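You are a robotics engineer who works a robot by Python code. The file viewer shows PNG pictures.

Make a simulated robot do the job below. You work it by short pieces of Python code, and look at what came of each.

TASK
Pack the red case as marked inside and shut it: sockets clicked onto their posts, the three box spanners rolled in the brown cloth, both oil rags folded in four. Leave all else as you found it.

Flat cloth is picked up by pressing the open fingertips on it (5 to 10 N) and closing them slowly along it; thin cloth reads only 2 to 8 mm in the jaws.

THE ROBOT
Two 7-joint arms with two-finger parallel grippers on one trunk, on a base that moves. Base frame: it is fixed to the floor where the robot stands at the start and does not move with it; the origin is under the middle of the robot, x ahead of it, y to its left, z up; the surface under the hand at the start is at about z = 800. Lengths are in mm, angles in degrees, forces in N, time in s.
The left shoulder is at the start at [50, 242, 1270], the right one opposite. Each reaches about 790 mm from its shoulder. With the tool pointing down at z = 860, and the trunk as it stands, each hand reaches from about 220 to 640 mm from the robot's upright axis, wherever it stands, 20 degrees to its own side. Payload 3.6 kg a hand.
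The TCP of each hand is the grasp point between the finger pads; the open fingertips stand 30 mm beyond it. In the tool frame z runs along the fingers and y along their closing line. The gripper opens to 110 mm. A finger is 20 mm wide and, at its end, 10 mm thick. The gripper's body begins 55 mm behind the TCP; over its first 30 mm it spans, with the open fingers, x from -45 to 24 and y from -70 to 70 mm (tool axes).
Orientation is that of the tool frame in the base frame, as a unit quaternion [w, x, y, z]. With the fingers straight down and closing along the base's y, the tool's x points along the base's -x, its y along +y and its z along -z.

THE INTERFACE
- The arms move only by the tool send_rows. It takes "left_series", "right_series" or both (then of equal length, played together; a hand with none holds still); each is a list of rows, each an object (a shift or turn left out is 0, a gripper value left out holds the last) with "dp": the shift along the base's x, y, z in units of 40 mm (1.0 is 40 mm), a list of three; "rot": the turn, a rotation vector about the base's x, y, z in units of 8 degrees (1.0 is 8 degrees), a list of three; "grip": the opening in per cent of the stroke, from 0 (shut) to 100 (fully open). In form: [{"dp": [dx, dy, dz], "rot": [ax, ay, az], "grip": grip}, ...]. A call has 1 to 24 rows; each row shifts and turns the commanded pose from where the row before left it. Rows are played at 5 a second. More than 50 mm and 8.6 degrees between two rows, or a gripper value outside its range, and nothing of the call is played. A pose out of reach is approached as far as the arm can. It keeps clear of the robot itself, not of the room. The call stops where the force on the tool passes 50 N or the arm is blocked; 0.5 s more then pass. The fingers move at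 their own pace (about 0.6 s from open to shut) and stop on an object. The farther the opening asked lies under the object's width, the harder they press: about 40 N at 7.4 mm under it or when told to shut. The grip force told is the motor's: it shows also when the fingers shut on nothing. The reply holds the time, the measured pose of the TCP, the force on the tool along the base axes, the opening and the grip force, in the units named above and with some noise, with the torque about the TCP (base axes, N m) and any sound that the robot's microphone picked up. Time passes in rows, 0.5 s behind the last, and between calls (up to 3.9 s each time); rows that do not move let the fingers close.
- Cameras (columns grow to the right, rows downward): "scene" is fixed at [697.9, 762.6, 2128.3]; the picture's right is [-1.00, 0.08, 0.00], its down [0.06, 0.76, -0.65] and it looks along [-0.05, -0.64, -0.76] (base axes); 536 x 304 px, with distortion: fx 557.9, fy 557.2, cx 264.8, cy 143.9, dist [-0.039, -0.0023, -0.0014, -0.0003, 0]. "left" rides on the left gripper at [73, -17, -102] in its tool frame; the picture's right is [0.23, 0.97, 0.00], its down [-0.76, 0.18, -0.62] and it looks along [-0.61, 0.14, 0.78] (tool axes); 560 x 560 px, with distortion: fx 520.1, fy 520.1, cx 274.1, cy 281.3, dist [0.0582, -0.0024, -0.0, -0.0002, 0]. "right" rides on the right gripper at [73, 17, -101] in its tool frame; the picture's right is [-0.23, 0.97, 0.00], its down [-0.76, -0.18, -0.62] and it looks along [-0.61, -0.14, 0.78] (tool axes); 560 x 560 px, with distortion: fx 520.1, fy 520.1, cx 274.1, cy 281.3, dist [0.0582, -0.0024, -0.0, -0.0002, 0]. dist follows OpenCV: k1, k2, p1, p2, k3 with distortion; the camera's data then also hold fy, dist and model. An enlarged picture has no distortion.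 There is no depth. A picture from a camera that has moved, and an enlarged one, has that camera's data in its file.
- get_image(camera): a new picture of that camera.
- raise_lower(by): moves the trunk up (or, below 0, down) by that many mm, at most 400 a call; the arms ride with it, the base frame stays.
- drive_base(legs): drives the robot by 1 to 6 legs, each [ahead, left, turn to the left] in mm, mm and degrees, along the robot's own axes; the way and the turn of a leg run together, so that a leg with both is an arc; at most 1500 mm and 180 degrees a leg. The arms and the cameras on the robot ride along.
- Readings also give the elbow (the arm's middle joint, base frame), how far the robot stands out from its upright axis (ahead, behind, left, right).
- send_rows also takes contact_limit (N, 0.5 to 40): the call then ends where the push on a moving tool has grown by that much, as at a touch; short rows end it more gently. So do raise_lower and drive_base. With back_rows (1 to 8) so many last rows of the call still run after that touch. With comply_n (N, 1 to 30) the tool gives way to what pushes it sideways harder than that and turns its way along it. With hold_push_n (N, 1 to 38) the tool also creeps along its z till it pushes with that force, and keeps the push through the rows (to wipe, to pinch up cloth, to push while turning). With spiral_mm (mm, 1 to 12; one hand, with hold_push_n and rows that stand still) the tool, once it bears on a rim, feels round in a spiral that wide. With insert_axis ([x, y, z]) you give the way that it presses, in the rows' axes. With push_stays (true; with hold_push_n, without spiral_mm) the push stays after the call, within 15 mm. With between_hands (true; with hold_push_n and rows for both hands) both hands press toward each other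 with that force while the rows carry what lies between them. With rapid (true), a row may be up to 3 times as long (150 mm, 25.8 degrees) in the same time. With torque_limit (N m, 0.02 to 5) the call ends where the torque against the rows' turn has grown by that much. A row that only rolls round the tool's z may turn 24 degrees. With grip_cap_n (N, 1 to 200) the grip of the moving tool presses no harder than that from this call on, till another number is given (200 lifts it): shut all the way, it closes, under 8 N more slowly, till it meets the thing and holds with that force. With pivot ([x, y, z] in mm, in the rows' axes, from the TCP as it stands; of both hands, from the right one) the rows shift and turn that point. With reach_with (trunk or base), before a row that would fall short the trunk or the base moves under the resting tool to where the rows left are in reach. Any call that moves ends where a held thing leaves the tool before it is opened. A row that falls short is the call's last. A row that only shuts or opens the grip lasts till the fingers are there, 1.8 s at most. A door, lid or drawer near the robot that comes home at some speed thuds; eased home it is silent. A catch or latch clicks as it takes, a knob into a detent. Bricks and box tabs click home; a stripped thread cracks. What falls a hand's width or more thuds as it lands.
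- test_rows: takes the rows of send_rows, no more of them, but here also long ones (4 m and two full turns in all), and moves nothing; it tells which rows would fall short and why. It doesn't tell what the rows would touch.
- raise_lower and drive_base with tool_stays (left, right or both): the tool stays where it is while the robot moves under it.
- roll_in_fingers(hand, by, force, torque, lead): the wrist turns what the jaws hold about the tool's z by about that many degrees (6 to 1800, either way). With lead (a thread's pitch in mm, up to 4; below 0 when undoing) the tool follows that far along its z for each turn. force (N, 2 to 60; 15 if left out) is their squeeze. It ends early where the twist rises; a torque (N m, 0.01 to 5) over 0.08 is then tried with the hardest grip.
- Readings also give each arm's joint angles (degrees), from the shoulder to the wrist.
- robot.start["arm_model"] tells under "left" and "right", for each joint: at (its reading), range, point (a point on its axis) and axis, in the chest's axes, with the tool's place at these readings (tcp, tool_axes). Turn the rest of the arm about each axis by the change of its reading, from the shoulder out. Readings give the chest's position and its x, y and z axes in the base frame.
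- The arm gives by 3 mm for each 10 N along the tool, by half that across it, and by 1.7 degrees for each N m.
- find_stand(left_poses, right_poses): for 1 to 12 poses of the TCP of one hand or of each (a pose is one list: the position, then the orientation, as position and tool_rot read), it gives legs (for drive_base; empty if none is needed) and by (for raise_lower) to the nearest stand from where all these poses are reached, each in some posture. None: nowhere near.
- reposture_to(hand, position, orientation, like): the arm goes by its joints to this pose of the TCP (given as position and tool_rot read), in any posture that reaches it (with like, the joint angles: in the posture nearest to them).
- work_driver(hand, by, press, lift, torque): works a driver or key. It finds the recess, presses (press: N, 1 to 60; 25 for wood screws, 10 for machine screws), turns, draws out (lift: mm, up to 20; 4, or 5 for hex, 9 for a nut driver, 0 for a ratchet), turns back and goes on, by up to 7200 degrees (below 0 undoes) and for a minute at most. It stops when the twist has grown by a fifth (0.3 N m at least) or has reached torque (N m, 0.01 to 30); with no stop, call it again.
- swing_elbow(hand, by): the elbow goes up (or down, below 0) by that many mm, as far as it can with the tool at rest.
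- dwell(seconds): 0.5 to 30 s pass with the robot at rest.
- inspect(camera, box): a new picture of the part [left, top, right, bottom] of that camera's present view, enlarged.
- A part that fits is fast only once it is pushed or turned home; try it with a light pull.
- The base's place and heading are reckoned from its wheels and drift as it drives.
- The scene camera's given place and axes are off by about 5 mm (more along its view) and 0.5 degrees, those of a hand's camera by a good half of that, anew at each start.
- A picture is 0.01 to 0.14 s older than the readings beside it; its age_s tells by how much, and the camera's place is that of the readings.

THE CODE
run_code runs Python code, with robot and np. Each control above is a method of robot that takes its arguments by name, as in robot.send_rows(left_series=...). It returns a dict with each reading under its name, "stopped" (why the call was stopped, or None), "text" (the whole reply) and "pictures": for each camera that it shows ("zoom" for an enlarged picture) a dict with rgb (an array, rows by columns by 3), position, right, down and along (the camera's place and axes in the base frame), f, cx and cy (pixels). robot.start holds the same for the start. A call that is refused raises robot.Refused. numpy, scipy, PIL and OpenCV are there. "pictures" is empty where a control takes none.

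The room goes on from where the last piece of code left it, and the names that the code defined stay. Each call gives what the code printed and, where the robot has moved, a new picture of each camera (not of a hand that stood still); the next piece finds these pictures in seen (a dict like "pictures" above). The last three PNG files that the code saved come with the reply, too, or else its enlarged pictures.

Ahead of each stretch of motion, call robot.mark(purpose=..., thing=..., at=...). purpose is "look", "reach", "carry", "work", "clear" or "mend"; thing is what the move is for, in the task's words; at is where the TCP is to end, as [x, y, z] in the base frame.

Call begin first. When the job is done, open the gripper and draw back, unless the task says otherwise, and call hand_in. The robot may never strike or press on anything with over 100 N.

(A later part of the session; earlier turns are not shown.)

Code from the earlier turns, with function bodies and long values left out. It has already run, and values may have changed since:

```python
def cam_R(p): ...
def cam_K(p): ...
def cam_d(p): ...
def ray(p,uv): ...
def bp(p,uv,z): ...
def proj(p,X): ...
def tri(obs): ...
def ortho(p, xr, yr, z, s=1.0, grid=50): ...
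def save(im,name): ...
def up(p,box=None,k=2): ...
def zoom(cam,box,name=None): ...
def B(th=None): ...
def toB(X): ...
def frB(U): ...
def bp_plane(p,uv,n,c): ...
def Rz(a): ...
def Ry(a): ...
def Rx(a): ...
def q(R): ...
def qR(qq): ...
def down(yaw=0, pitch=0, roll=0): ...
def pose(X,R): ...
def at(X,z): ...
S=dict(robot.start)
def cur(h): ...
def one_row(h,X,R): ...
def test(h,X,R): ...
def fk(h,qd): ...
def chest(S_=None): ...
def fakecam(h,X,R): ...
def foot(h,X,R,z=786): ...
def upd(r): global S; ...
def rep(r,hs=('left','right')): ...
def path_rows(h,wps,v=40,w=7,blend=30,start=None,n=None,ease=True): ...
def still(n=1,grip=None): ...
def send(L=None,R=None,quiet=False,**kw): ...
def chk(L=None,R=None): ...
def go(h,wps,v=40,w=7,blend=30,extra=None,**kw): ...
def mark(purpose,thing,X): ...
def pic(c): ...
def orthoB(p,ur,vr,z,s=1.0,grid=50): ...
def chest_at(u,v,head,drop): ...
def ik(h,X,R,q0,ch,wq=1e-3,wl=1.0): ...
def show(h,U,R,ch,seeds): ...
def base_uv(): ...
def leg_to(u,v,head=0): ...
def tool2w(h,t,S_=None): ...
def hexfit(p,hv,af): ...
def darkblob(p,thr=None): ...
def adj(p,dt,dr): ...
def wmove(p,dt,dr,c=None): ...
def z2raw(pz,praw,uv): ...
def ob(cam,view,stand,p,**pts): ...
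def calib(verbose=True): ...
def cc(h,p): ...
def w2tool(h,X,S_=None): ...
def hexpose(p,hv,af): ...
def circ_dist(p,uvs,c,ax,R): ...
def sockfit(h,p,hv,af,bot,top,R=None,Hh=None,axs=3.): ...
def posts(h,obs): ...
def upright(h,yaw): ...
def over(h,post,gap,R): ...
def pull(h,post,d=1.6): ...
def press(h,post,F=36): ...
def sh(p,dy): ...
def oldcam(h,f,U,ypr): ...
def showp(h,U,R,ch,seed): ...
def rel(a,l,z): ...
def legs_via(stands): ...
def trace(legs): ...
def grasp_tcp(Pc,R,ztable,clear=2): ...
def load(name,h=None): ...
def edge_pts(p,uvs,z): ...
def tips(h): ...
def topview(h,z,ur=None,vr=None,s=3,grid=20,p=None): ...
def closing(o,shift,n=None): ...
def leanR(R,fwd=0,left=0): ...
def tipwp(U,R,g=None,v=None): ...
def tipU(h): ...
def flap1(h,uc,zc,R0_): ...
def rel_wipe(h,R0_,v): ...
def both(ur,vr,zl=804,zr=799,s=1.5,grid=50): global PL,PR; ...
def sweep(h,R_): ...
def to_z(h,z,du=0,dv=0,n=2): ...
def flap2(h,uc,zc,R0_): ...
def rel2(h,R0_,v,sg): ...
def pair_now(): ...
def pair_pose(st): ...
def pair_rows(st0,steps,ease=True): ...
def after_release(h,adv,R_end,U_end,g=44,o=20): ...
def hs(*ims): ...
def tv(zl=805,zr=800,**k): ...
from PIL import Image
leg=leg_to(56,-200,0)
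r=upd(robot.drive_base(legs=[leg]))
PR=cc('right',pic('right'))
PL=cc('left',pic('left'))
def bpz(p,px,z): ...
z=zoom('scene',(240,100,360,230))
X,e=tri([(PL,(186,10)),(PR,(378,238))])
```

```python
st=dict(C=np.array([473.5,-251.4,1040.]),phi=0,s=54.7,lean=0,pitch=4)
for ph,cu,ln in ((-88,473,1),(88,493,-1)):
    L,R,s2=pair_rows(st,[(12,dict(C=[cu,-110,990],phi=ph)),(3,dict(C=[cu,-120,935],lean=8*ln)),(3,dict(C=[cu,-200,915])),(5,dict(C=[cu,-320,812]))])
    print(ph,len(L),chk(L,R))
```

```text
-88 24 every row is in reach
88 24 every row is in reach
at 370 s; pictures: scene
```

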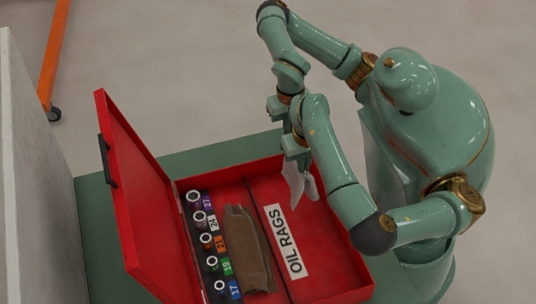

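```python
L,R,s2=pair_rows(st,[(11,dict(C=[492,-100,985],phi=86)),(2,dict(C=[493,-90,945],phi=90,lean=-8)),(2,dict(C=[493,-130,922],lean=-12)),(2,dict(C=[493,-185,908]))])
t=chk(L,R);print(t,len(L))
print(max(np.linalg.norm(x['rot'])*8 for x in L+R),max(np.linalg.norm(x['dp'])*40 for x in L+R))
if 'every row' in t:
    mark('carry','white oil rag',pair_pose(s2)['right'][0])
    r=send(L,R);st=s2
```

```text
every row is in reach 18
7.818181818181831 27.142083736061462
t 375.0 stopped: None
  left uvz [ 444.4 -191.1  941.9] ypr [-1.   3.8 11.8] F [0.4 0.2 0. ] T [-0.07, 0.02, -0.04] open 2.3 ff 40.1 j [144, 6, -107, 116, 146, -93, 124]
  right uvz [ 550.9 -192.   936.3] ypr [-179.2    4.   -12.3] F [-0.2  0.4 -0.2] T [-0.08, -0.02, -0.03] open 3.1 ff 37.6 j [97, 12, -64, 96, 135, -129, -51]
  extra {"left joints allow a turn about the tool's z of": [340.0, -80.0], "right joints allow a turn about the tool's z of": [280.0, -140.0]}
at 375 s; pictures: scene, right, left
```

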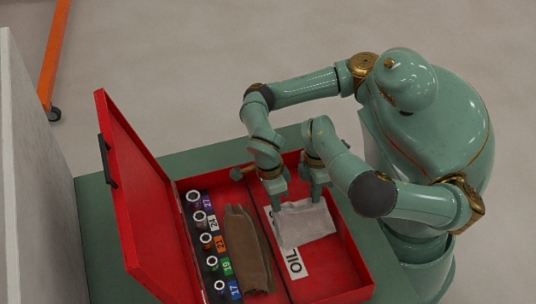

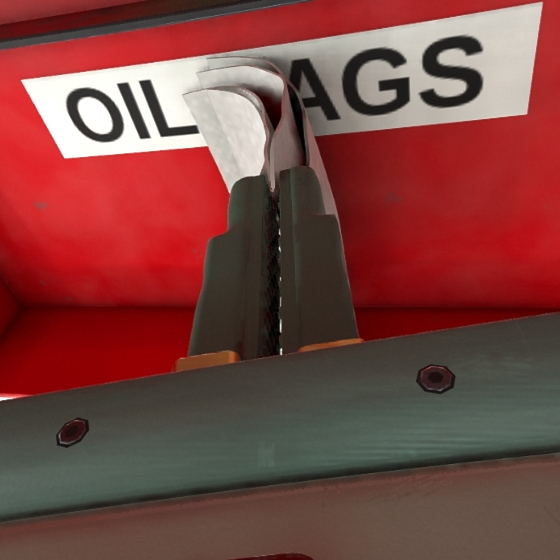

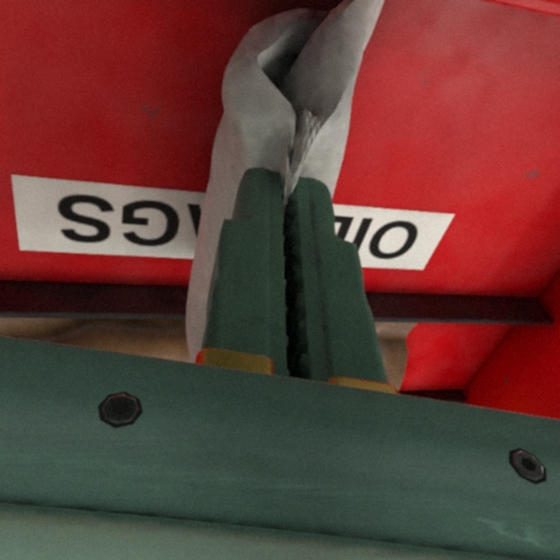

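```python
L,R,s2=pair_rows(st,[(3,dict(C=[493,-250,862],lean=-10)),(3,dict(C=[493,-302,813],lean=-4))])
t=chk(L,R);print(t,len(L))
if 'every row' in t:
    mark('carry','white oil rag',pair_pose(s2)['right'][0])
    r=send(L,R);st=s2
z=zoom('scene',(240,130,380,260))
Image.fromarray(z['rgb']).save('a.png')
```

```text
every row is in reach 7
t 376.8 stopped: None
  left uvz [ 443.8 -304.6  847.3] ypr [-0.3  4.1  4.5] F [1.2 0.4 2.3] T [-0.02, 0.01, -0.05] open 2.3 ff 40.1 j [130, -12, -110, 100, 130, -81, 127]
  right uvz [ 549.  -303.6  844.2] ypr [-179.7    3.7   -3.8] F [-0.6  1.2  3.4] T [-0.03, 0.07, -0.02] open 3.1 ff 38.0 j [86, 28, -66, 108, 129, -133, -56]
  extra {"left joints allow a turn about the tool's z of": [340.0, -70.0], "right joints allow a turn about the tool's z of": [280.0, -130.0]}
at 377 s; pictures: scene, right, left, a.png
```

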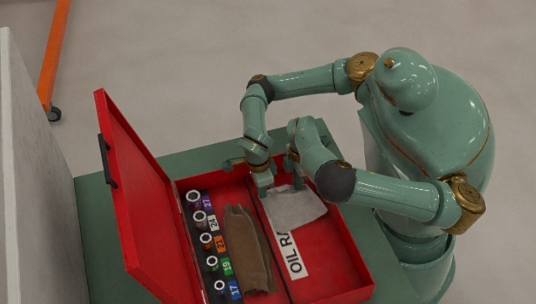

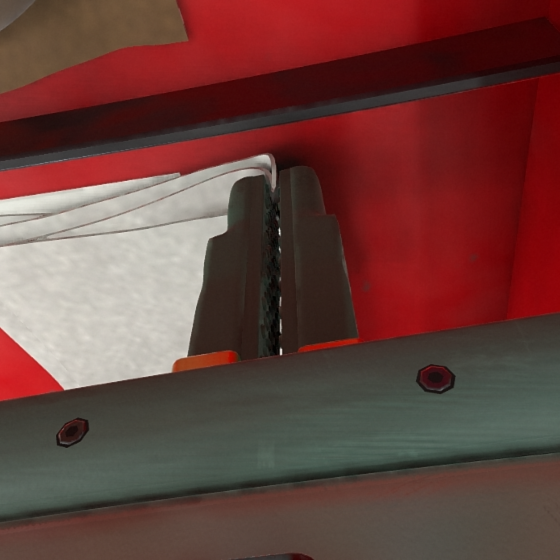

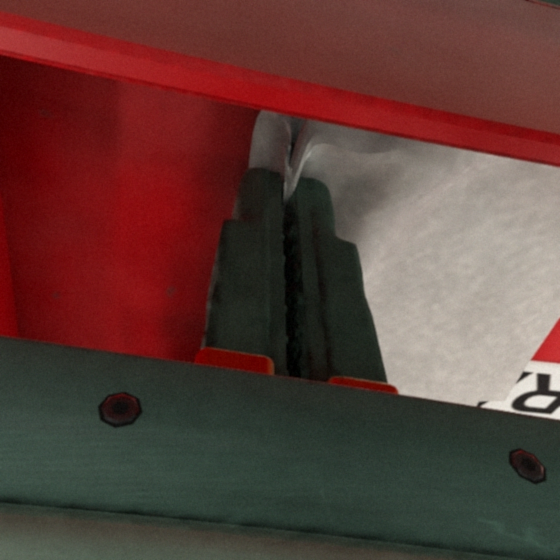

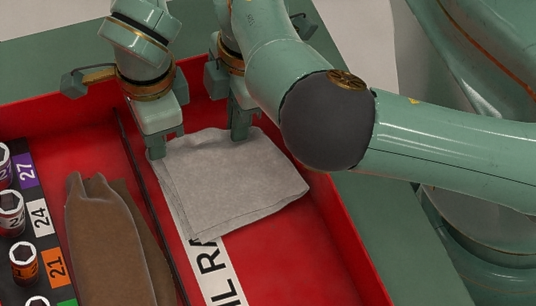

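```python
vb=base_uv()[1]
def rel2(h,adv,wps,o=18,v=34,w=8):
    t0=tipU(h);Rn=cur(h)[1];adv=np.array(adv,float)
    return [{'dp':[float(a) for a in frB(adv*.2+[0,0,1])/40],'grip':o/1.1}]+path_rows(h,[tipwp(t0+adv+[0,0,2],Rn,o,9),tipwp(t0+adv*.7+[0,0,100],Rn,o,30)]+wps,blend=14,start=(cur(h)[0]+frB(adv*.2+[0,0,1]),Rn),v=v,w=w)
L=rel2('left',[0,-18,0],[(frB([470,vb+20,1010]),down(-5,8),44),(frB([580,vb+130,1050]),down(-15,12),44)])
R=rel2('right',[0,-18,0],[(frB([570,vb-160,1010]),down(130,6),44),(frB([600,vb-180,1050]),down(45,10),44)])
print(len(L),len(R));t=chk(L,R);print(t)
if 'every row' in t:
    mark('clear','white oil rag',frB([600,vb-180,1050]))
    r=send(L,R)
    z=zoom('scene',(240,130,380,260));Image.fromarray(z['rgb']).save('a.png')
```

```text
16 24
every row is in reach
t 382.8 stopped: None
  left uvz [ 579.9  -80.4 1049.7] ypr [-14.6  11.9  -0.6] F [-0.   0.3 -0.1] T [-0.03, -0.03, 0.0] open 44.5 ff 0.1 j [139, 35, -96, 103, 144, -108, 88]
  right uvz [ 599.1 -390.6 1048.9] ypr [45.  10.2 -0. ] F [ 0.2  0.5 -0.4] T [-0.06, 0.01, 0.0] open 44.1 ff 0.0 j [138, 42, -96, 99, 148, -110, 49]
  extra {"left joints allow a turn about the tool's z of": [300.0, -110.0], "right joints allow a turn about the tool's z of": [150.0, -260.0]}
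at 383 s; pictures: scene, right, left, a.png
```

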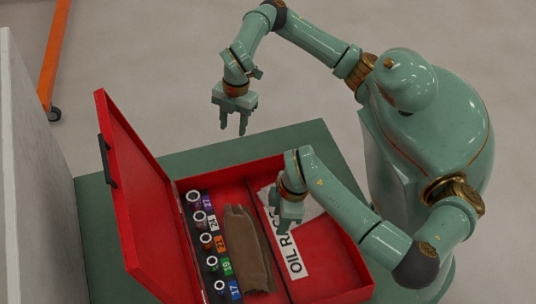

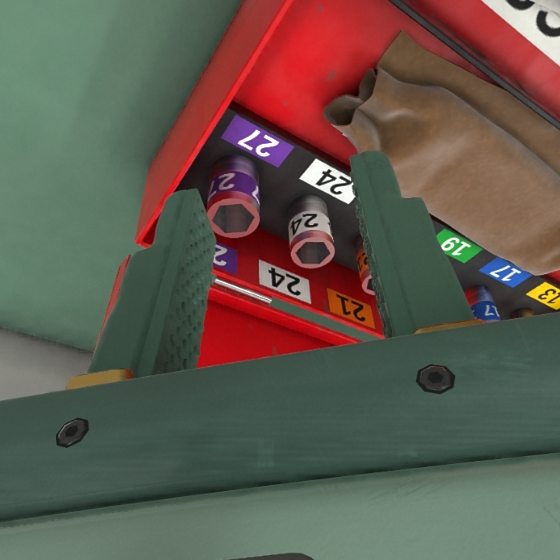

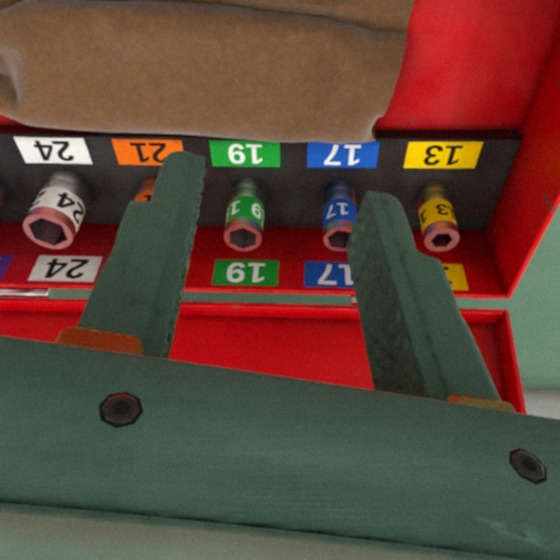

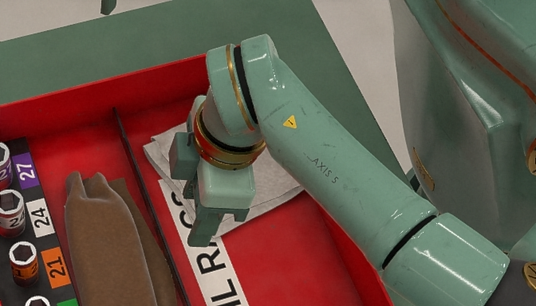

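```python
leg=leg_to(55,360,0);print(leg)
mark('reach','blue oil rag',frB([580,490,1050]))
r=upd(robot.drive_base(legs=[leg]));rep(r,['left','right']);print(base_uv())
both((560,1000),(150,570),s=1.3)
z=zoom('scene',(240,140,370,250));Image.fromarray(z['rgb']).save('b.png')
```

```text
[-4.727815646328564, 570.566745423596, -0.3999999999999986]
t 386.4 stopped: None
  left uvz [ 570.   470.3 1049.7] ypr [-14.8  12.   -0.6] F [ 0.2  0.4 -0.1] T [-0.05, 0.0, -0.01] open 44.5 ff 0.0 j [139, 35, -96, 103, 144, -108, 88]
  right uvz [ 588.2  160.3 1049.2] ypr [44.9 10.2 -0. ] F [ 0.1  0.1 -0.1] T [-0.01, 0.01, 0.0] open 44.1 ff 0.1 j [138, 42, -96, 99, 148, -111, 49]
[ 46.6 336.5   0.2]
at 386 s; pictures: scene, right, left, a.png, b.png
```

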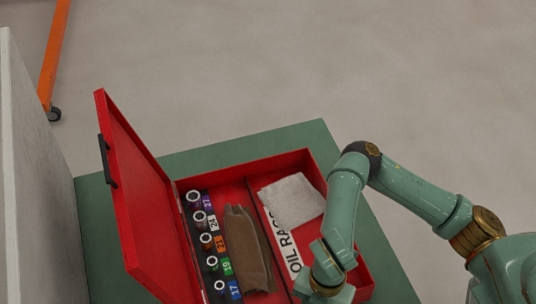

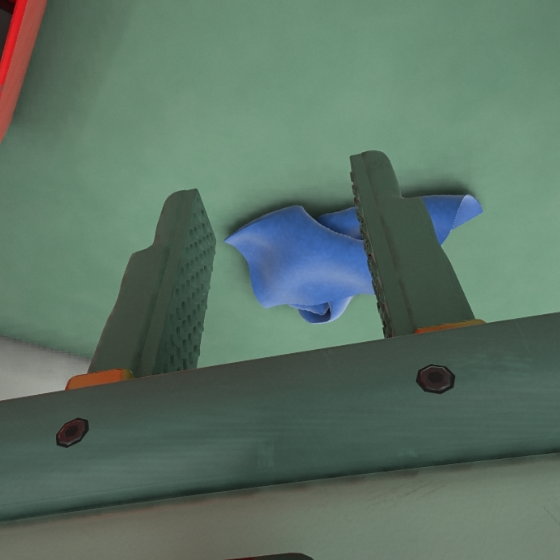

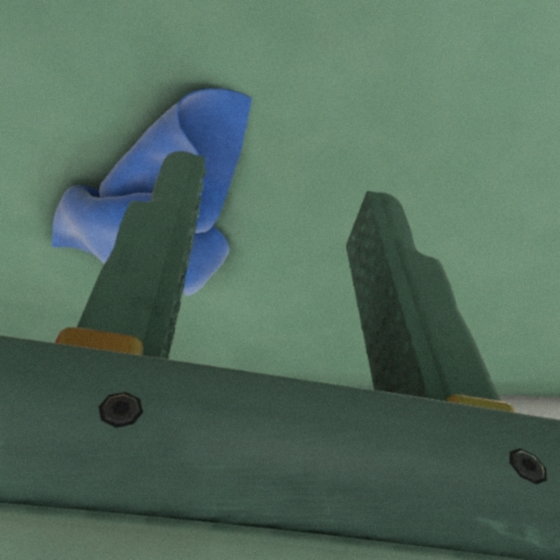

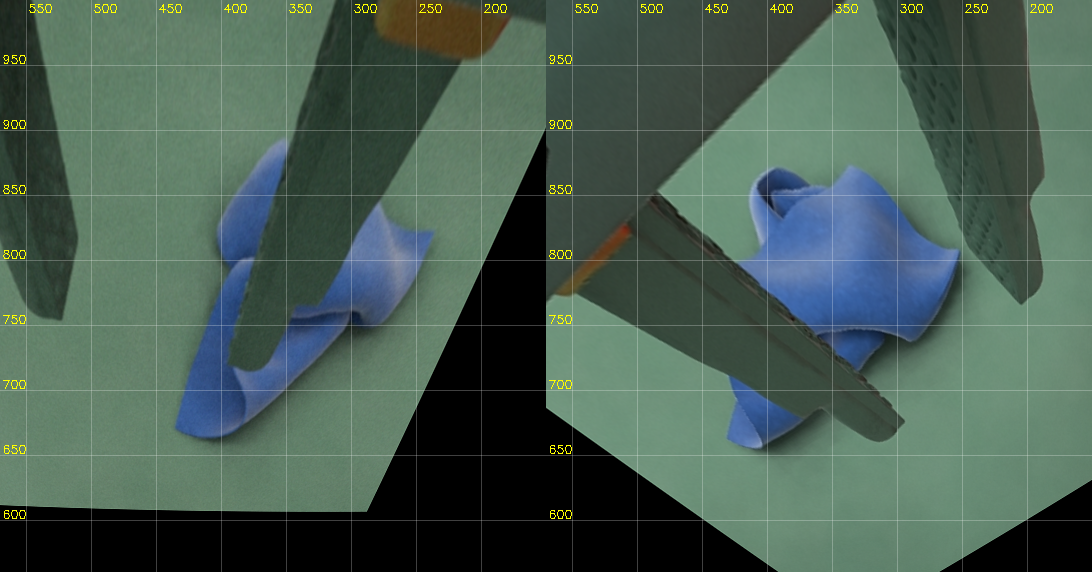

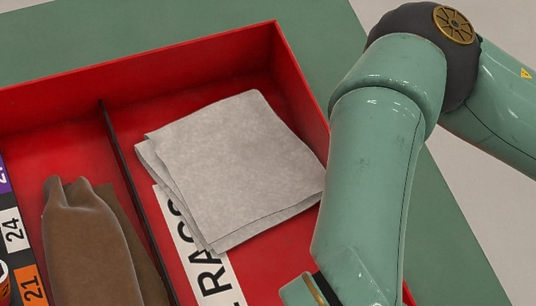

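```python
zl=zoom('left',(30,70,280,320),'bl');zr=zoom('right',(210,130,500,380),'br')
save(hs(zl['rgb'],zr['rgb']),'a.png')
print(zl['rgb'].shape,zr['rgb'].shape)
for a,b_ in (((251,97),(483,210)),((52,246),(224,241))):
    X,e=tri([(PL,a),(PR,b_)]);print(toB(X).round(),e)
import os;print(sorted(os.listdir('.'))[-30:])
```

```text
(560, 560, 3) (560, 560, 3)
[668. 435. 798.] [5.3, 5.3]
[801. 248. 816.] [5.8, 5.8]
['.link', '.mark', '.new', '.shown', 'a.png', 'b.png', 'c.png', 'now.json', 'o1.png', 'o_left.png', 'o_right.png', 'o_scene.png', 'pics', 'printed.txt']
at 386 s; pictures: a.png
```

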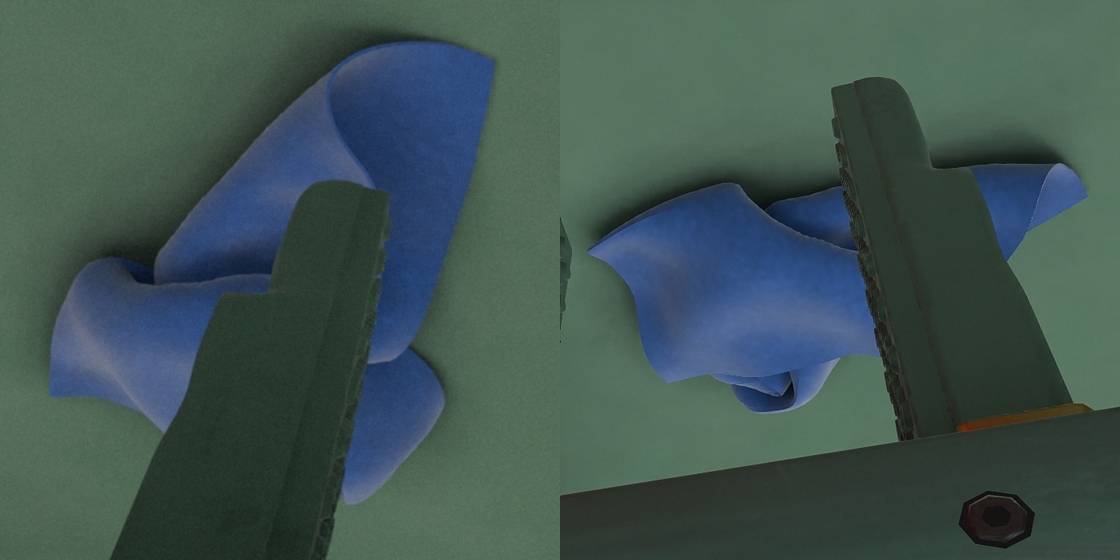

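```python
fs=sorted([f for f in os.listdir('pics') if f.endswith('.png')],key=lambda f:os.path.getmtime('pics/'+f))
print(len(fs),fs[:5],fs[-5:])
sc=[]
for f in fs:
    im=np.array(Image.open('pics/'+f).convert('RGB')).astype(int)
    m=((im[...,2]>im[...,1]+35)&(im[...,2]>im[...,0]+55)&(im[...,1]>im[...,0]+12)).sum()
    sc.append((m,f))
print(sorted(sc,reverse=True)[:25])
```

```text
493 ['011_zoom.png', '001_scene.png', '088_left.png', '265_left.png', '321_scene.png'] ['126_right.png', '274_left.png', '294_zoom.png', '069_right.png', '389_scene.png']
[(np.int64(52019), '488_zoom.png'), (np.int64(50246), '295_zoom.png'), (np.int64(42626), '011_zoom.png'), (np.int64(41870), '489_zoom.png'), (np.int64(40667), '099_zoom.png'), (np.int64(38869), '116_zoom.png'), (np.int64(34931), '094_zoom.png'), (np.int64(30875), '092_zoom.png'), (np.int64(28932), '070_zoom.png'), (np.int64(20803), '106_right.png'), (np.int64(20801), '104_right.png'), (np.int64(20686), '063_zoom.png'), (np.int64(20268), '108_right.png'), (np.int64(12967), '291_left.png'), (np.int64(12564), '115_left.png'), (np.int64(12548), '292_left.png'), (np.int64(12520), '487_left.png'), (np.int64(12373), '036_left.png'), (np.int64(12237), '487_right.png'), (np.int64(12023), '484_right.png'), (np.int64(11991), '035_left.png'), (np.int64(11935), '485_left.png'), (np.int64(11242), '122_left.png'), (np.int64(10796), '015_left.png'), (np.int64(10723), '091_right.png')]
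at 386 s; pictures: none, as the robot has not moved
```

```python
ld=lambda f:np.array(Image.open('pics/'+f).convert('RGB'))
save(hs(ld('295_zoom.png'),ld('291_left.png')),'a.png')
save(hs(ld('011_zoom.png'),ld('292_left.png')),'b.png')
```

```text
at 386 s; pictures: a.png, b.png
```

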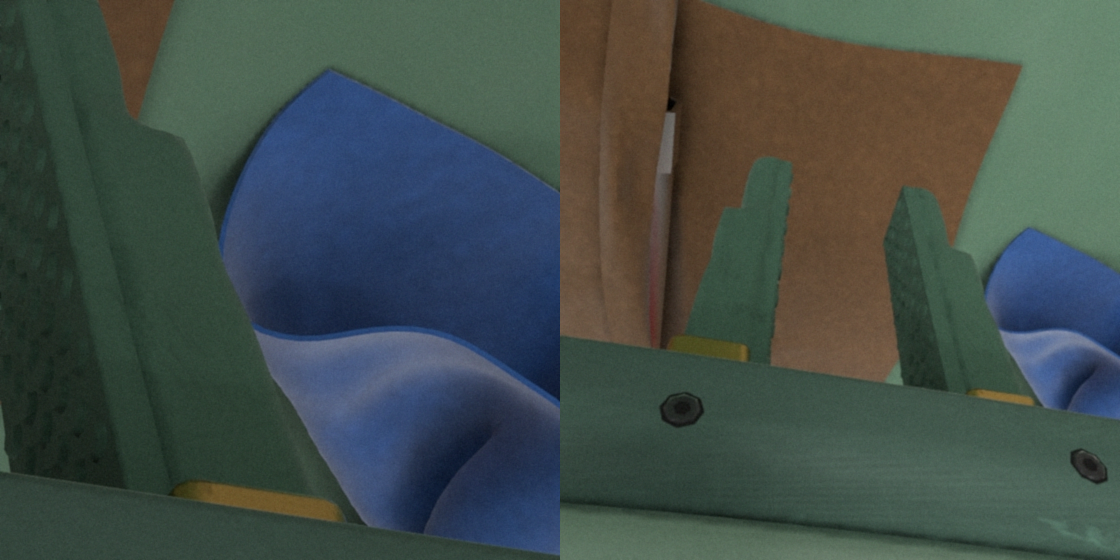

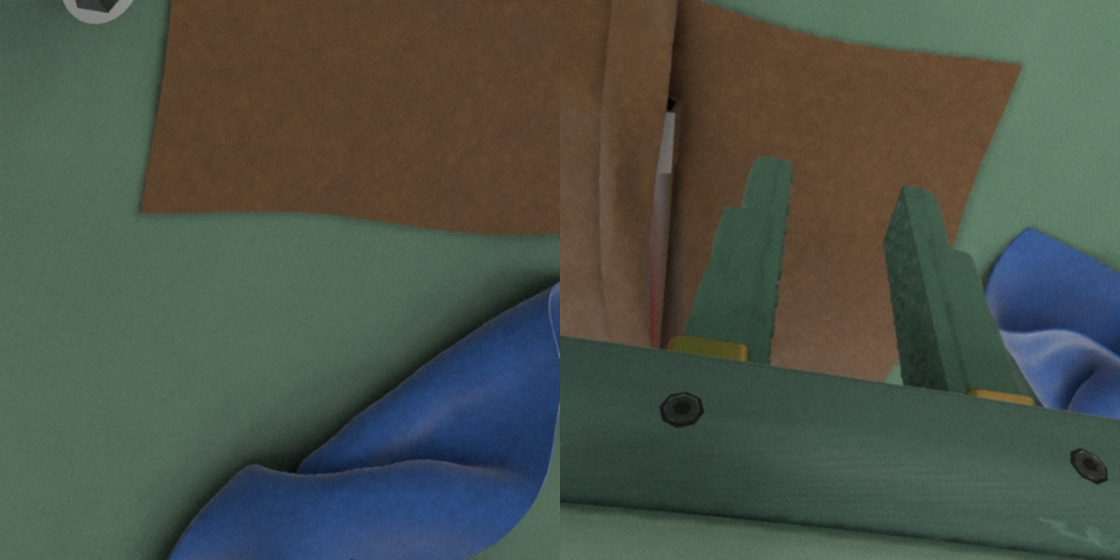

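```python
L=path_rows('left',[(frB([635,440,965]),down(-22,6),90)],v=30)
R=path_rows('right',[(frB([700,235,975]),down(32,10),90)],v=34)
t=chk(L,R);print(t,len(L),len(R))
mark('reach','blue oil rag',frB([700,235,975]))
r=send(L,R)
PLo,PRo=PL,PR
both((620,920),(210,480),s=2)
```

```text
every row is in reach 5 6
t 388.0 stopped: None
  left uvz [635.3 440.2 964.4] ypr [-21.8   6.1  -0.1] F [ 0.2  0.1 -0.2] T [-0.02, 0.02, 0.0] open 90.1 ff 0.0 j [125, 24, -96, 87, 136, -106, 73]
  right uvz [700.1 234.6 974.7] ypr [32.  10.   0.1] F [ 0.2  0.1 -0.1] T [-0.03, 0.02, 0.0] open 89.7 ff 0.1 j [125, 21, -98, 71, 135, -102, 49]
  extra {"left joints allow a turn about the tool's z of": [280.0, -130.0], "right joints allow a turn about the tool's z of": [150.0, -250.0]}
at 388 s; pictures: scene, right, left, a.png
```

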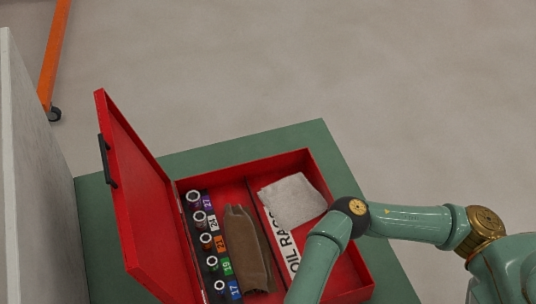

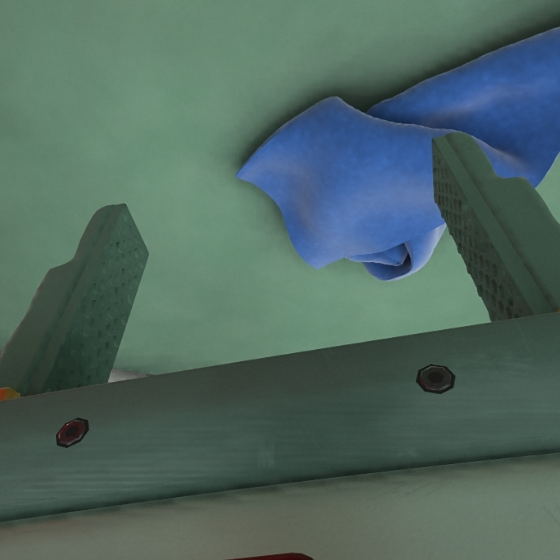

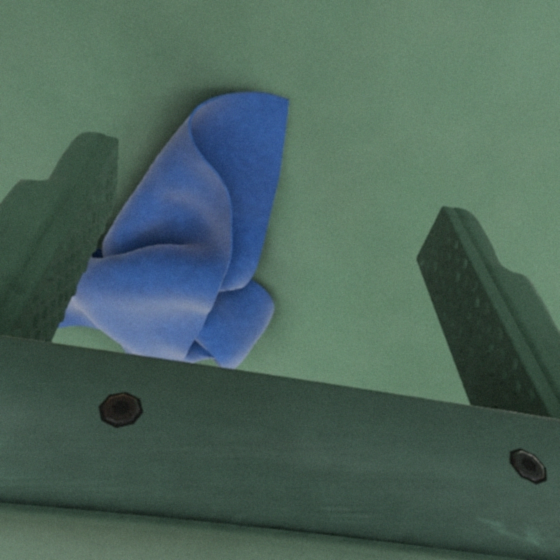

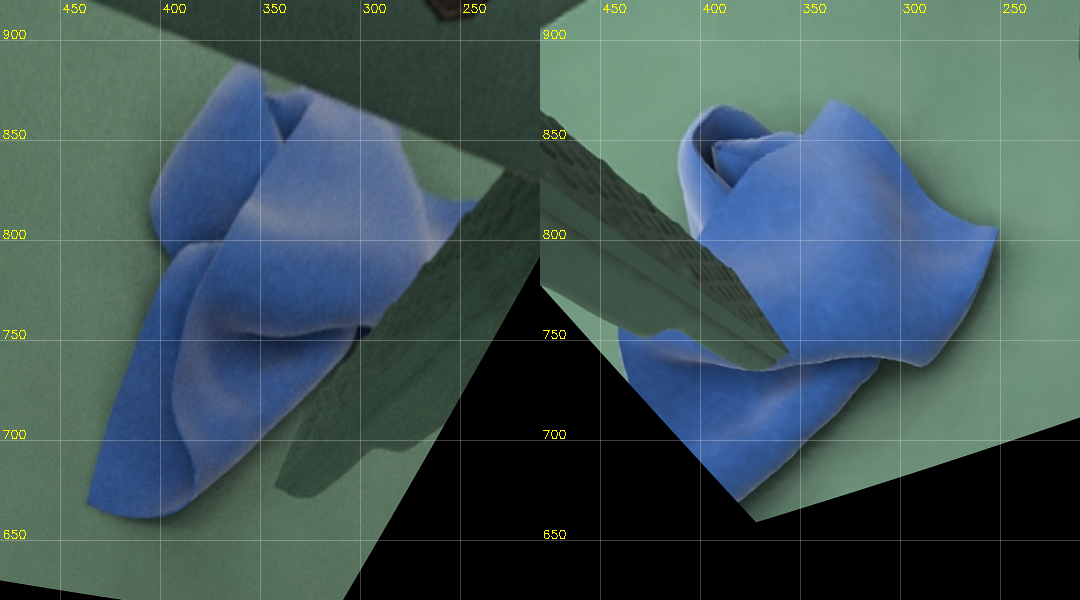

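```python
z1=zoom('right',(220,80,370,230));z2=zoom('right',(280,190,450,300));z3=zoom('left',(50,220,290,380));z4=zoom('left',(130,80,310,260))
def br(a):
    a=a.astype(float);a=(a-20)*1.5;return np.clip(a,0,255).astype(np.uint8)
save(hs(br(z1['rgb']),br(z2['rgb'])),'a.png');save(hs(br(z3['rgb']),br(z4['rgb'])),'b.png')
for nm,obs in dict(A=[(PR,(237,177)),(PRo,(224,241)),(PLo,(52,246))],B=[(PL,(290,99)),(PLo,(251,97))],C=[(PR,(318,268)),(PRo,(265,307))],N=[(PR,(336,97)),(PRo,(301,206))]).items():
    X,e=tri(obs);print(nm,toB(X).round(),e)
```

```text
A [798. 249. 816.] [3.6, 4.4, 7.4]
B [660. 438. 821.] [0.6, 0.6]
C [866. 333. 804.] [0.9, 0.9]
N [736. 289. 801.] [0.1, 0.1]
at 388 s; pictures: a.png, b.png
```

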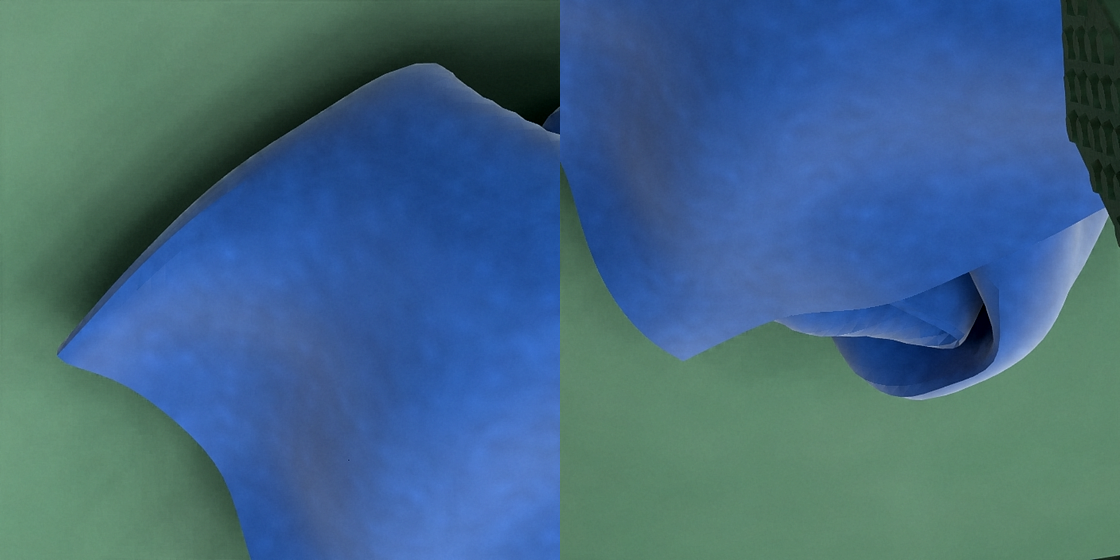

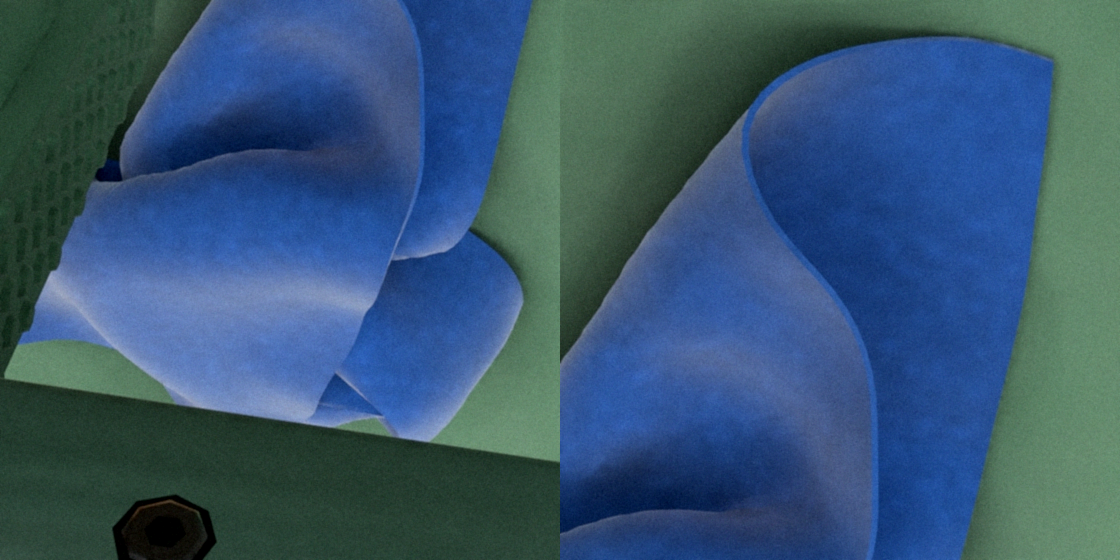

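```python
print('B',bpz(PL,(290,99),804),'edge',bpz(PL,(283,160),804),'curl',bpz(PL,(245,92),808),bpz(PL,(200,105),820))
print('C',bpz(PR,(318,268),801))
for pt in (15,20,25,30):
    Rr=down(5,pt);Rl=down(-17,3)
    R=path_rows('right',[tipwp([850,333,830],Rr,44),tipwp([850,333,800],Rr,44)])
    L=path_rows('left',[tipwp([682,425,830],Rl,40),tipwp([682,425,804],Rl,40)])
    print(pt,chk(L,R)[:300])
ch=chest()
for bu,bv in ((47,336),(58,420),(58,480),(58,540)):
    c2=(ch[0]+frB([bu-46.6,bv-336.5,0]),ch[1])
    for pt in (15,22,30):
        Rr=down(5,pt);print(bu,bv,pt,end='');showp('right',toB(tipwp([850,333,800],Rr)[0]),Rr,c2,S['right_joints'] if 'right_joints' in S else [125,21,-98,71,135,-102,49])
```

```text
B [668.8 437.8 804. ] edge [702.8 429.1 804. ] curl [660.1 416.7 808. ] [657.8 395.9 820. ]
C [867.7 334.2 801. ]
15 right hand would fall short: row 4, 5, 6 (row 4: the arm is stretched; short by 10.0 mm and 1.0 degrees; no clear posture reaches the last pose from here; it does with the base 100.0 mm ahead and 0.0 to the left and the trunk moved by -150.0; with reach_with the robot looks for a place from which th
20 right hand would fall short: row 5, 6 (row 5: the arm is stretched; short by 30.0 mm and 4.0 degrees; the last pose is in reach with the trunk moved by -100.0 mm; with reach_with the robot looks for a place from which the rows are in reach)
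25 right hand would fall short: row 5, 6 (row 5: the arm is stretched; short by 8.0 mm and 1.0 degrees; the last pose is in reach with the trunk moved by -50.0 mm; with reach_with the robot looks for a place from which the rows are in reach)
30 right hand would fall short: row 6 (row 6: the arm is stretched; short by 12.0 mm and 1.0 degrees; the last pose is in reach with the trunk moved by -150.0 mm; with reach_with the robot looks for a place from which the rows are in reach)
47 336 15   right [103, -15, -90, 11, 105, -80, 45] err 48.7 sh [ 175.   99. 1047.] elbow [ 468.  207. 1028.] wrist [ 739.  308. 1010.]
47 336 22   right [102, -15, -84, 11, 93, -75, 45] err 28.7 sh [ 175.   99. 1047.] elbow [ 467.  210. 1024.] wrist [ 737.  313. 1002.]
47 336 30   right [100, -16, -83, 11, 86, -67, 45] err 7.1 sh [ 175.   99. 1047.] elbow [ 465.  214. 1017.] wrist [733. 320. 990.]
58 420 15   right [104, -8, -92, 11, 111, -83, 39] err 19.0 sh [ 186.  183. 1047.] elbow [ 490.  255. 1029.] wrist [ 771.  323. 1012.]
58 420 22   right [100, -4, -74, 21, 87, -81, 44] err 0.0 sh [ 186.  183. 1047.] elbow [ 494.  233. 1017.] wrist [ 768.  326. 1004.]
58 420 30   right [97, 8, -80, 46, 81, -76, 58] err 0.0 sh [ 186.  183. 1047.] elbow [495. 169. 999.] wrist [740. 323. 990.]
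58 480 15   right [104, -2, -91, 11, 112, -84, 34] err 9.5 sh [ 186.  243. 1047.] elbow [ 496.  286. 1029.] wrist [ 782.  326. 1012.]
58 480 22   right [99, 9, -78, 36, 92, -82, 46] err 0.0 sh [ 186.  243. 1047.] elbow [ 497.  224. 1011.] wrist [ 768.  326. 1004.]
58 480 30   right [98, 17, -83, 53, 84, -74, 56] err 0.0 sh [ 186.  243. 1047.] elbow [ 490.  179. 1003.] wrist [740. 323. 990.]
58 540 15   right [104, 3, -90, 11, 113, -84, 28] err 4.9 sh [ 186.  303. 1047.] elbow [ 499.  315. 1029.] wrist [ 787.  328. 1012.]
58 540 22   right [98, 17, -74, 40, 91, -84, 42] err 0.0 sh [ 186.  303. 1047.] elbow [ 491.  242. 1005.] wrist [ 768.  326. 1004.]
58 540 30   right [94, 24, -74, 56, 82, -77, 50] err 0.0 sh [ 186.  303. 1047.] elbow [477. 203. 989.] wrist [740. 323. 990.]
at 388 s; pictures: scene
```

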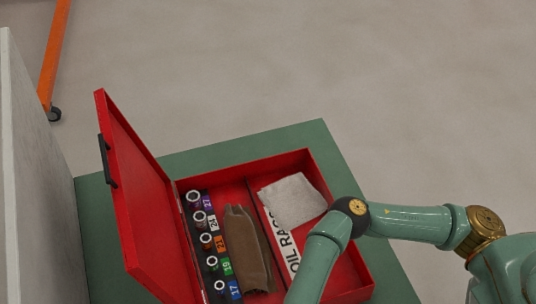

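```python
mark('reach','blue oil rag',frB([711,350,975]))
r=upd(robot.drive_base(legs=[leg_to(58,452,0)]));print(r['stopped'],base_uv())
Rr=down(3,25);Rl=down(-104,0)
R=path_rows('right',[tipwp([825,333,905],down(8,22),50),tipwp([842,333,858],Rr,50)],v=20)
L=path_rows('left',[tipwp([672,440,890],down(-92,0),40),tipwp([674,426,850],Rl,40)],v=25)
t=chk(L,R);print(t,len(L),len(R))
if 'every row' in t:
    mark('reach','blue oil rag',tipwp([842,333,858],Rr)[0])
    r=send(L,R)
    PR=cc('right',pic('right'));PL=cc('left',pic('left'))
```

```text
None [ 58.2 448.7   0.1]
every row is in reach 13 10
t 392.5 stopped: None
  left uvz [673.3 425.4 880.5] ypr [-103.9   -0.1   -0.1] F [ 0.3  0.2 -0.1] T [-0.05, 0.02, -0.01] open 40.6 ff 0.1 j [105, -3, -81, 56, 124, -119, -6]
  right uvz [829.2 331.3 885.5] ypr [ 3.1 24.8  0.2] F [-0.   0.4  0. ] T [-0.05, -0.01, -0.02] open 49.9 ff 0.0 j [112, 10, -101, 46, 109, -78, 57]
  extra {"left joints allow a turn about the tool's z of": [180.0, -200.0], "right joints allow a turn about the tool's z of": [120.0, -230.0]}
at 392 s; pictures: scene, right, left
```

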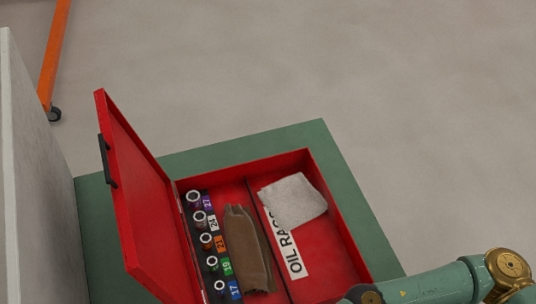

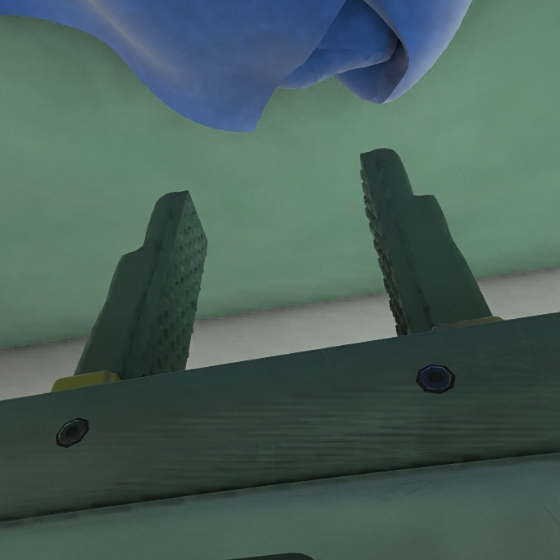

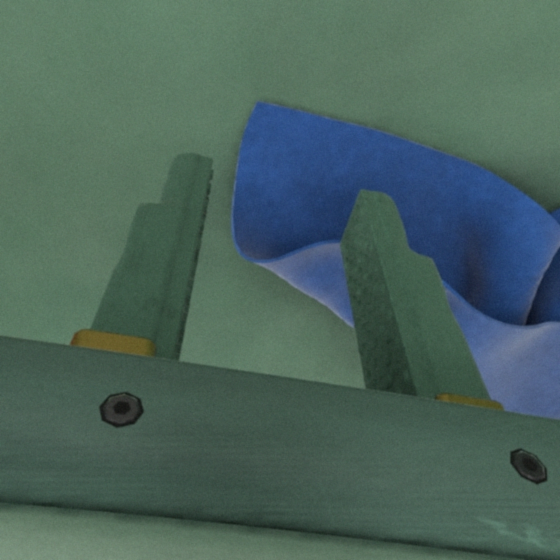

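```python
tv(804,801)
print('B',bpz(PL,(257,102),804),'edge',bpz(PL,(400,138),804),'near edge',bpz(PL,(238,160),806),bpz(PL,(232,215),812))
print('C',bpz(PR,(255,131),801),bpz(PR,(255,131),806))
PR1=load('494_right','right') if False else None
z=zoom('right',(120,0,420,200));Image.fromarray(br(z['rgb'])).save('b.png')
```

```text
B [666.8 438.7 804. ] edge [717.2 424.6 804. ] near edge [659.1 418.7 806. ] [655.8 399.3 812. ]
C [872.  323.9 801. ] [866.7 324.4 806. ]
at 392 s; pictures: a.png, b.png
```

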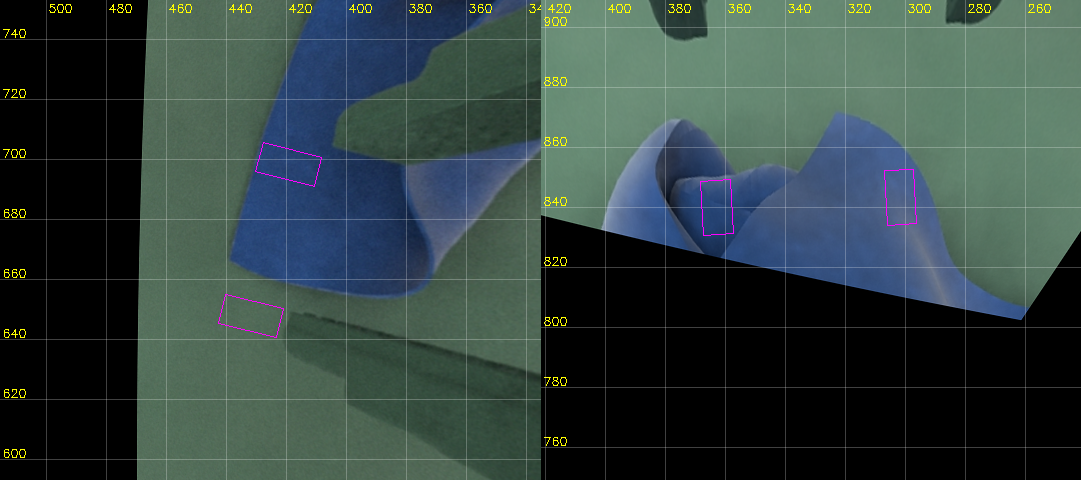

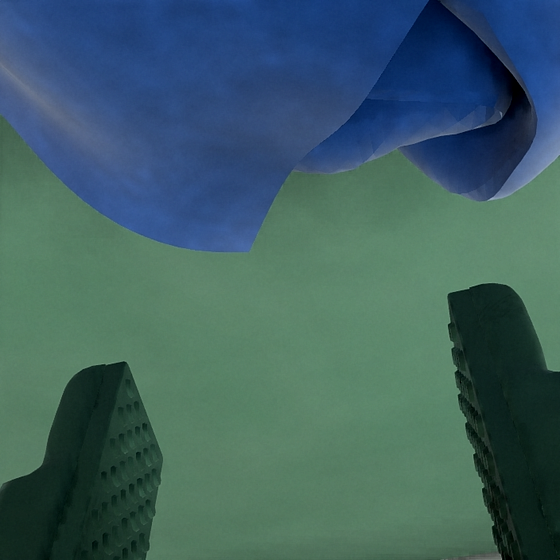

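```python
fs=sorted(f for f in os.listdir('pics') if f.endswith('right.png'));print(fs[-8:])
for f in fs[-8:]:
    d=load(f[:-4],'right');print(f,toB(d['position']).round())
PR1=[load(f[:-4],'right') for f in fs[-8:] if abs(toB(load(f[:-4],'right')['position'])[2]-1062)<15 and toB(load(f[:-4],'right')['position'])[1]<220][-1]
for nm,obs in dict(C=[(PR,(255,131)),(PR1,(318,268))],C2=[(PR,(255,131)),(PRo,(265,307))],inner=[(PR,(393,57)),(PR1,(403,264))],curl=[(PR,(380,103)),(PR1,(388,280))]).items():
    X,e=tri(obs);print(nm,toB(X).round(),e)
# edge curves by epipolar matching
def curve_match(Pa,pa,Pb,pb):
    pb=np.array(pb,float);t=np.linspace(0,len(pb)-1,200);Q=np.c_[np.interp(t,range(len(pb)),pb[:,0]),np.interp(t,range(len(pb)),pb[:,1])]
    for a in pa:
        best=min((tri([(Pa,a),(Pb,tuple(b_))]) for b_ in Q),key=lambda x:sum(x[1]));print(a,toB(best[0]).round(),best[1])
save(hs(br(PR1['rgb'][150:320,220:470].repeat(3,0).repeat(3,1))),'a.png')
curve_match(PR,[(220,129),(190,119),(160,99),(130,66),(100,38)],PR1,[(318,268),(305,262),(296,250),(287,228),(279,208),(265,192),(250,182),(237,177)])
curve_match(PR,[(265,108),(278,87),(310,55),(345,5)],PR1,[(318,268),(335,261),(350,257),(375,253),(405,243),(440,227)])
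```

```text
['484_right.png', '487_right.png', '492_right.png', '494_right.png', '503_right.png', '507_right.png', '509_right.png', '511_right.png']
484_right.png [ 508.  105. 1142.]
487_right.png [ 508.  105. 1142.]
492_right.png [ 610.  198. 1068.]
494_right.png [ 610.  198. 1068.]
503_right.png [ 610.  198. 1068.]
507_right.png [712. 342. 951.]
509_right.png [712. 342. 951.]
511_right.png [712. 342. 951.]
C [852. 326. 818.] [0.9, 0.9]
C2 [857. 326. 815.] [0.6, 0.6]
inner [816. 369. 836.] [1.1, 1.1]
curl [830. 366. 837.] [0.6, 0.6]
(220, 129) [843. 315. 825.] [0.0, 0.0]
(190, 119) [839. 306. 822.] [0.1, 0.1]
(160, 99) [832. 299. 818.] [0.0, 0.0]
(130, 66) [825. 291. 809.] [0.0, 0.0]
(100, 38) [818. 284. 803.] [0.1, 0.1]
(265, 108) [843. 331. 819.] [0.0, 0.0]
(278, 87) [831. 337. 824.] [0.0, 0.0]
(310, 55) [815. 347. 831.] [0.0, 0.0]
(345, 5) [798. 357. 837.] [0.0, 0.0]
at 392 s; pictures: a.png
```

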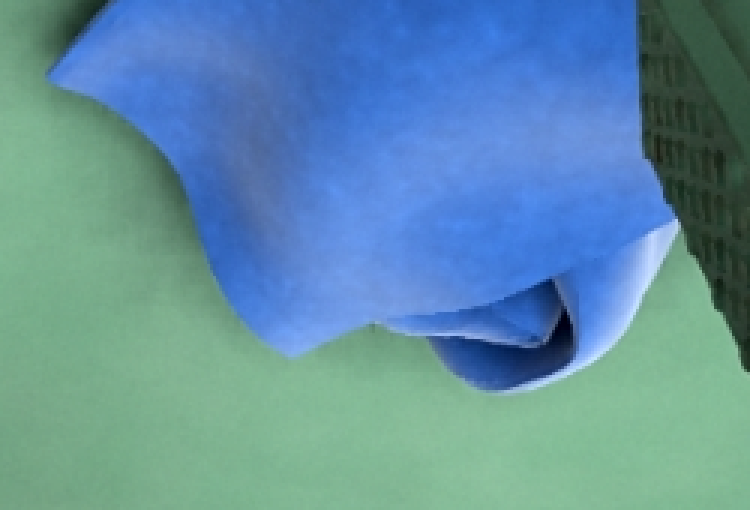

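```python
Rr=down(3,25);Rl=down(-104,0)
R=path_rows('right',[tipwp([838,319,826],Rr,50),tipwp([846.5,319.5,806],Rr,50)],v=16,blend=8)
L=path_rows('left',[tipwp([673,426,810],Rl,40)],v=16)
t=chk(L,R);print(t,len(L),len(R))
if 'every row' in t:
    mark('reach','blue oil rag',tipwp([846.5,319.5,806],Rr)[0])
    r=send(L,R)
    tv(804,818)
```

```text
every row is in reach 4 5
t 393.8 stopped: None
  left uvz [673.1 426.  839.3] ypr [-103.8   -0.1   -0.1] F [0.2 0.1 0.1] T [-0.02, 0.02, 0.01] open 40.6 ff 0.1 j [101, -2, -82, 56, 118, -115, -8]
  right uvz [833.1 319.1 832.9] ypr [ 2.8 25.2  0. ] F [-0.1  0.   0.1] T [-0.01, -0.02, 0.0] open 49.5 ff 0.0 j [108, 10, -104, 45, 106, -70, 55]
  extra {"left joints allow a turn about the tool's z of": [170.0, -210.0], "right joints allow a turn about the tool's z of": [120.0, -220.0]}
at 394 s; pictures: scene, right, left, a.png
```

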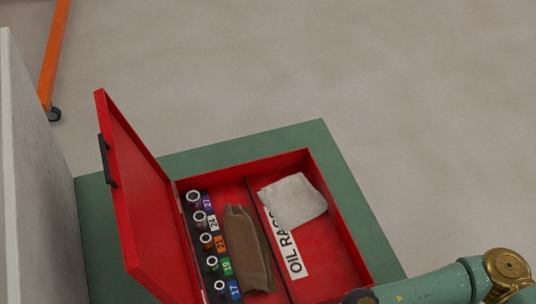

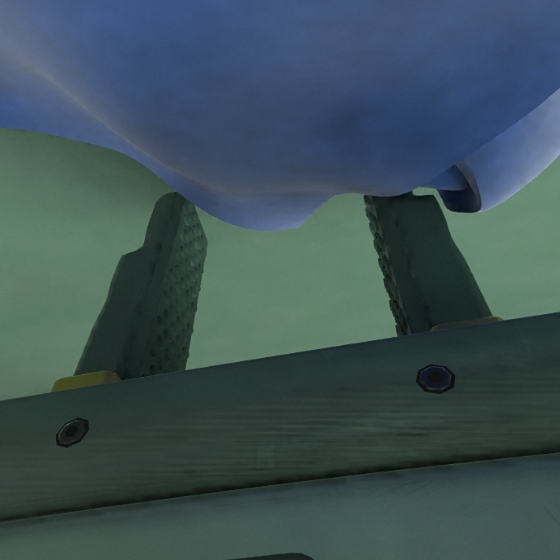

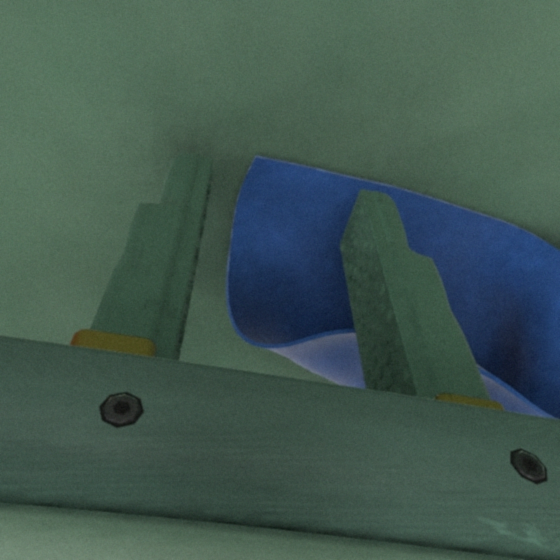

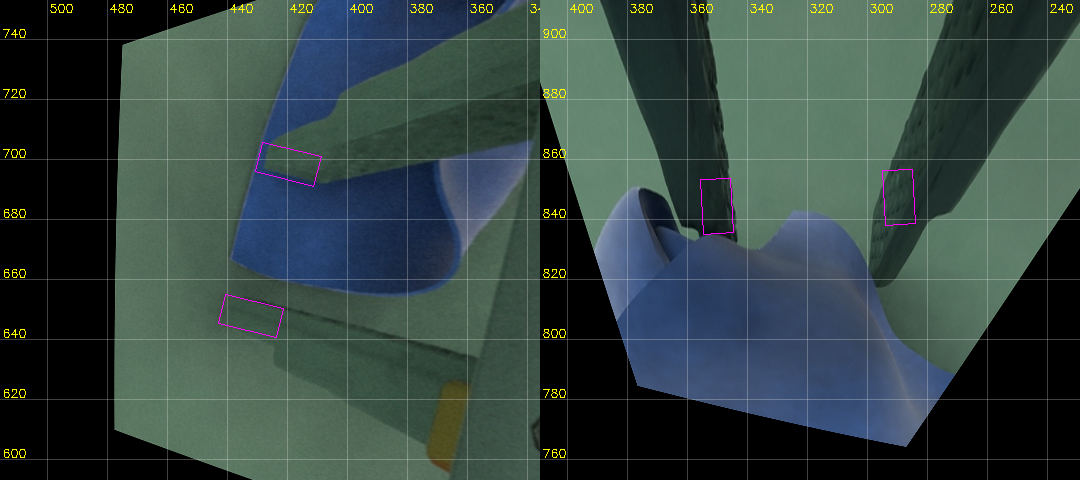

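```python
PRh=PR;PRn=cc('right',pic('right'))
for obs in ([(PRn,(298,228)),(PRh,(255,131))],[(PRn,(298,228)),(PR1,(318,268))],[(PRn,(298,228)),(PRh,(255,131)),(PR1,(318,268))]):
    X,e=tri(obs);p_,R_=cur('right');print(toB(X).round(1),e,'tool',((X-p_)@R_).round(1))
X,e=tri([(PRn,(476,211)),(PRh,(380,103))]);print(toB(X).round(),e)
z=zoom('right',(130,110,500,300));Image.fromarray(np.clip(z['rgb']*1.8,0,255).astype(np.uint8)).save('b.png')
```

```text
[874.8 323.4 798.5] [0.1, 0.1] tool [-23.2   2.2  49. ]
[852.1 325.4 814.6] [2.0, 2.0] tool [-9.7  5.3 24.8]
[854.2 325.6 814.5] [3.0, 2.3, 1.5] tool [-11.6   5.5  25.8]
[845. 371. 823.] [2.5, 2.5]
at 394 s; pictures: b.png
```

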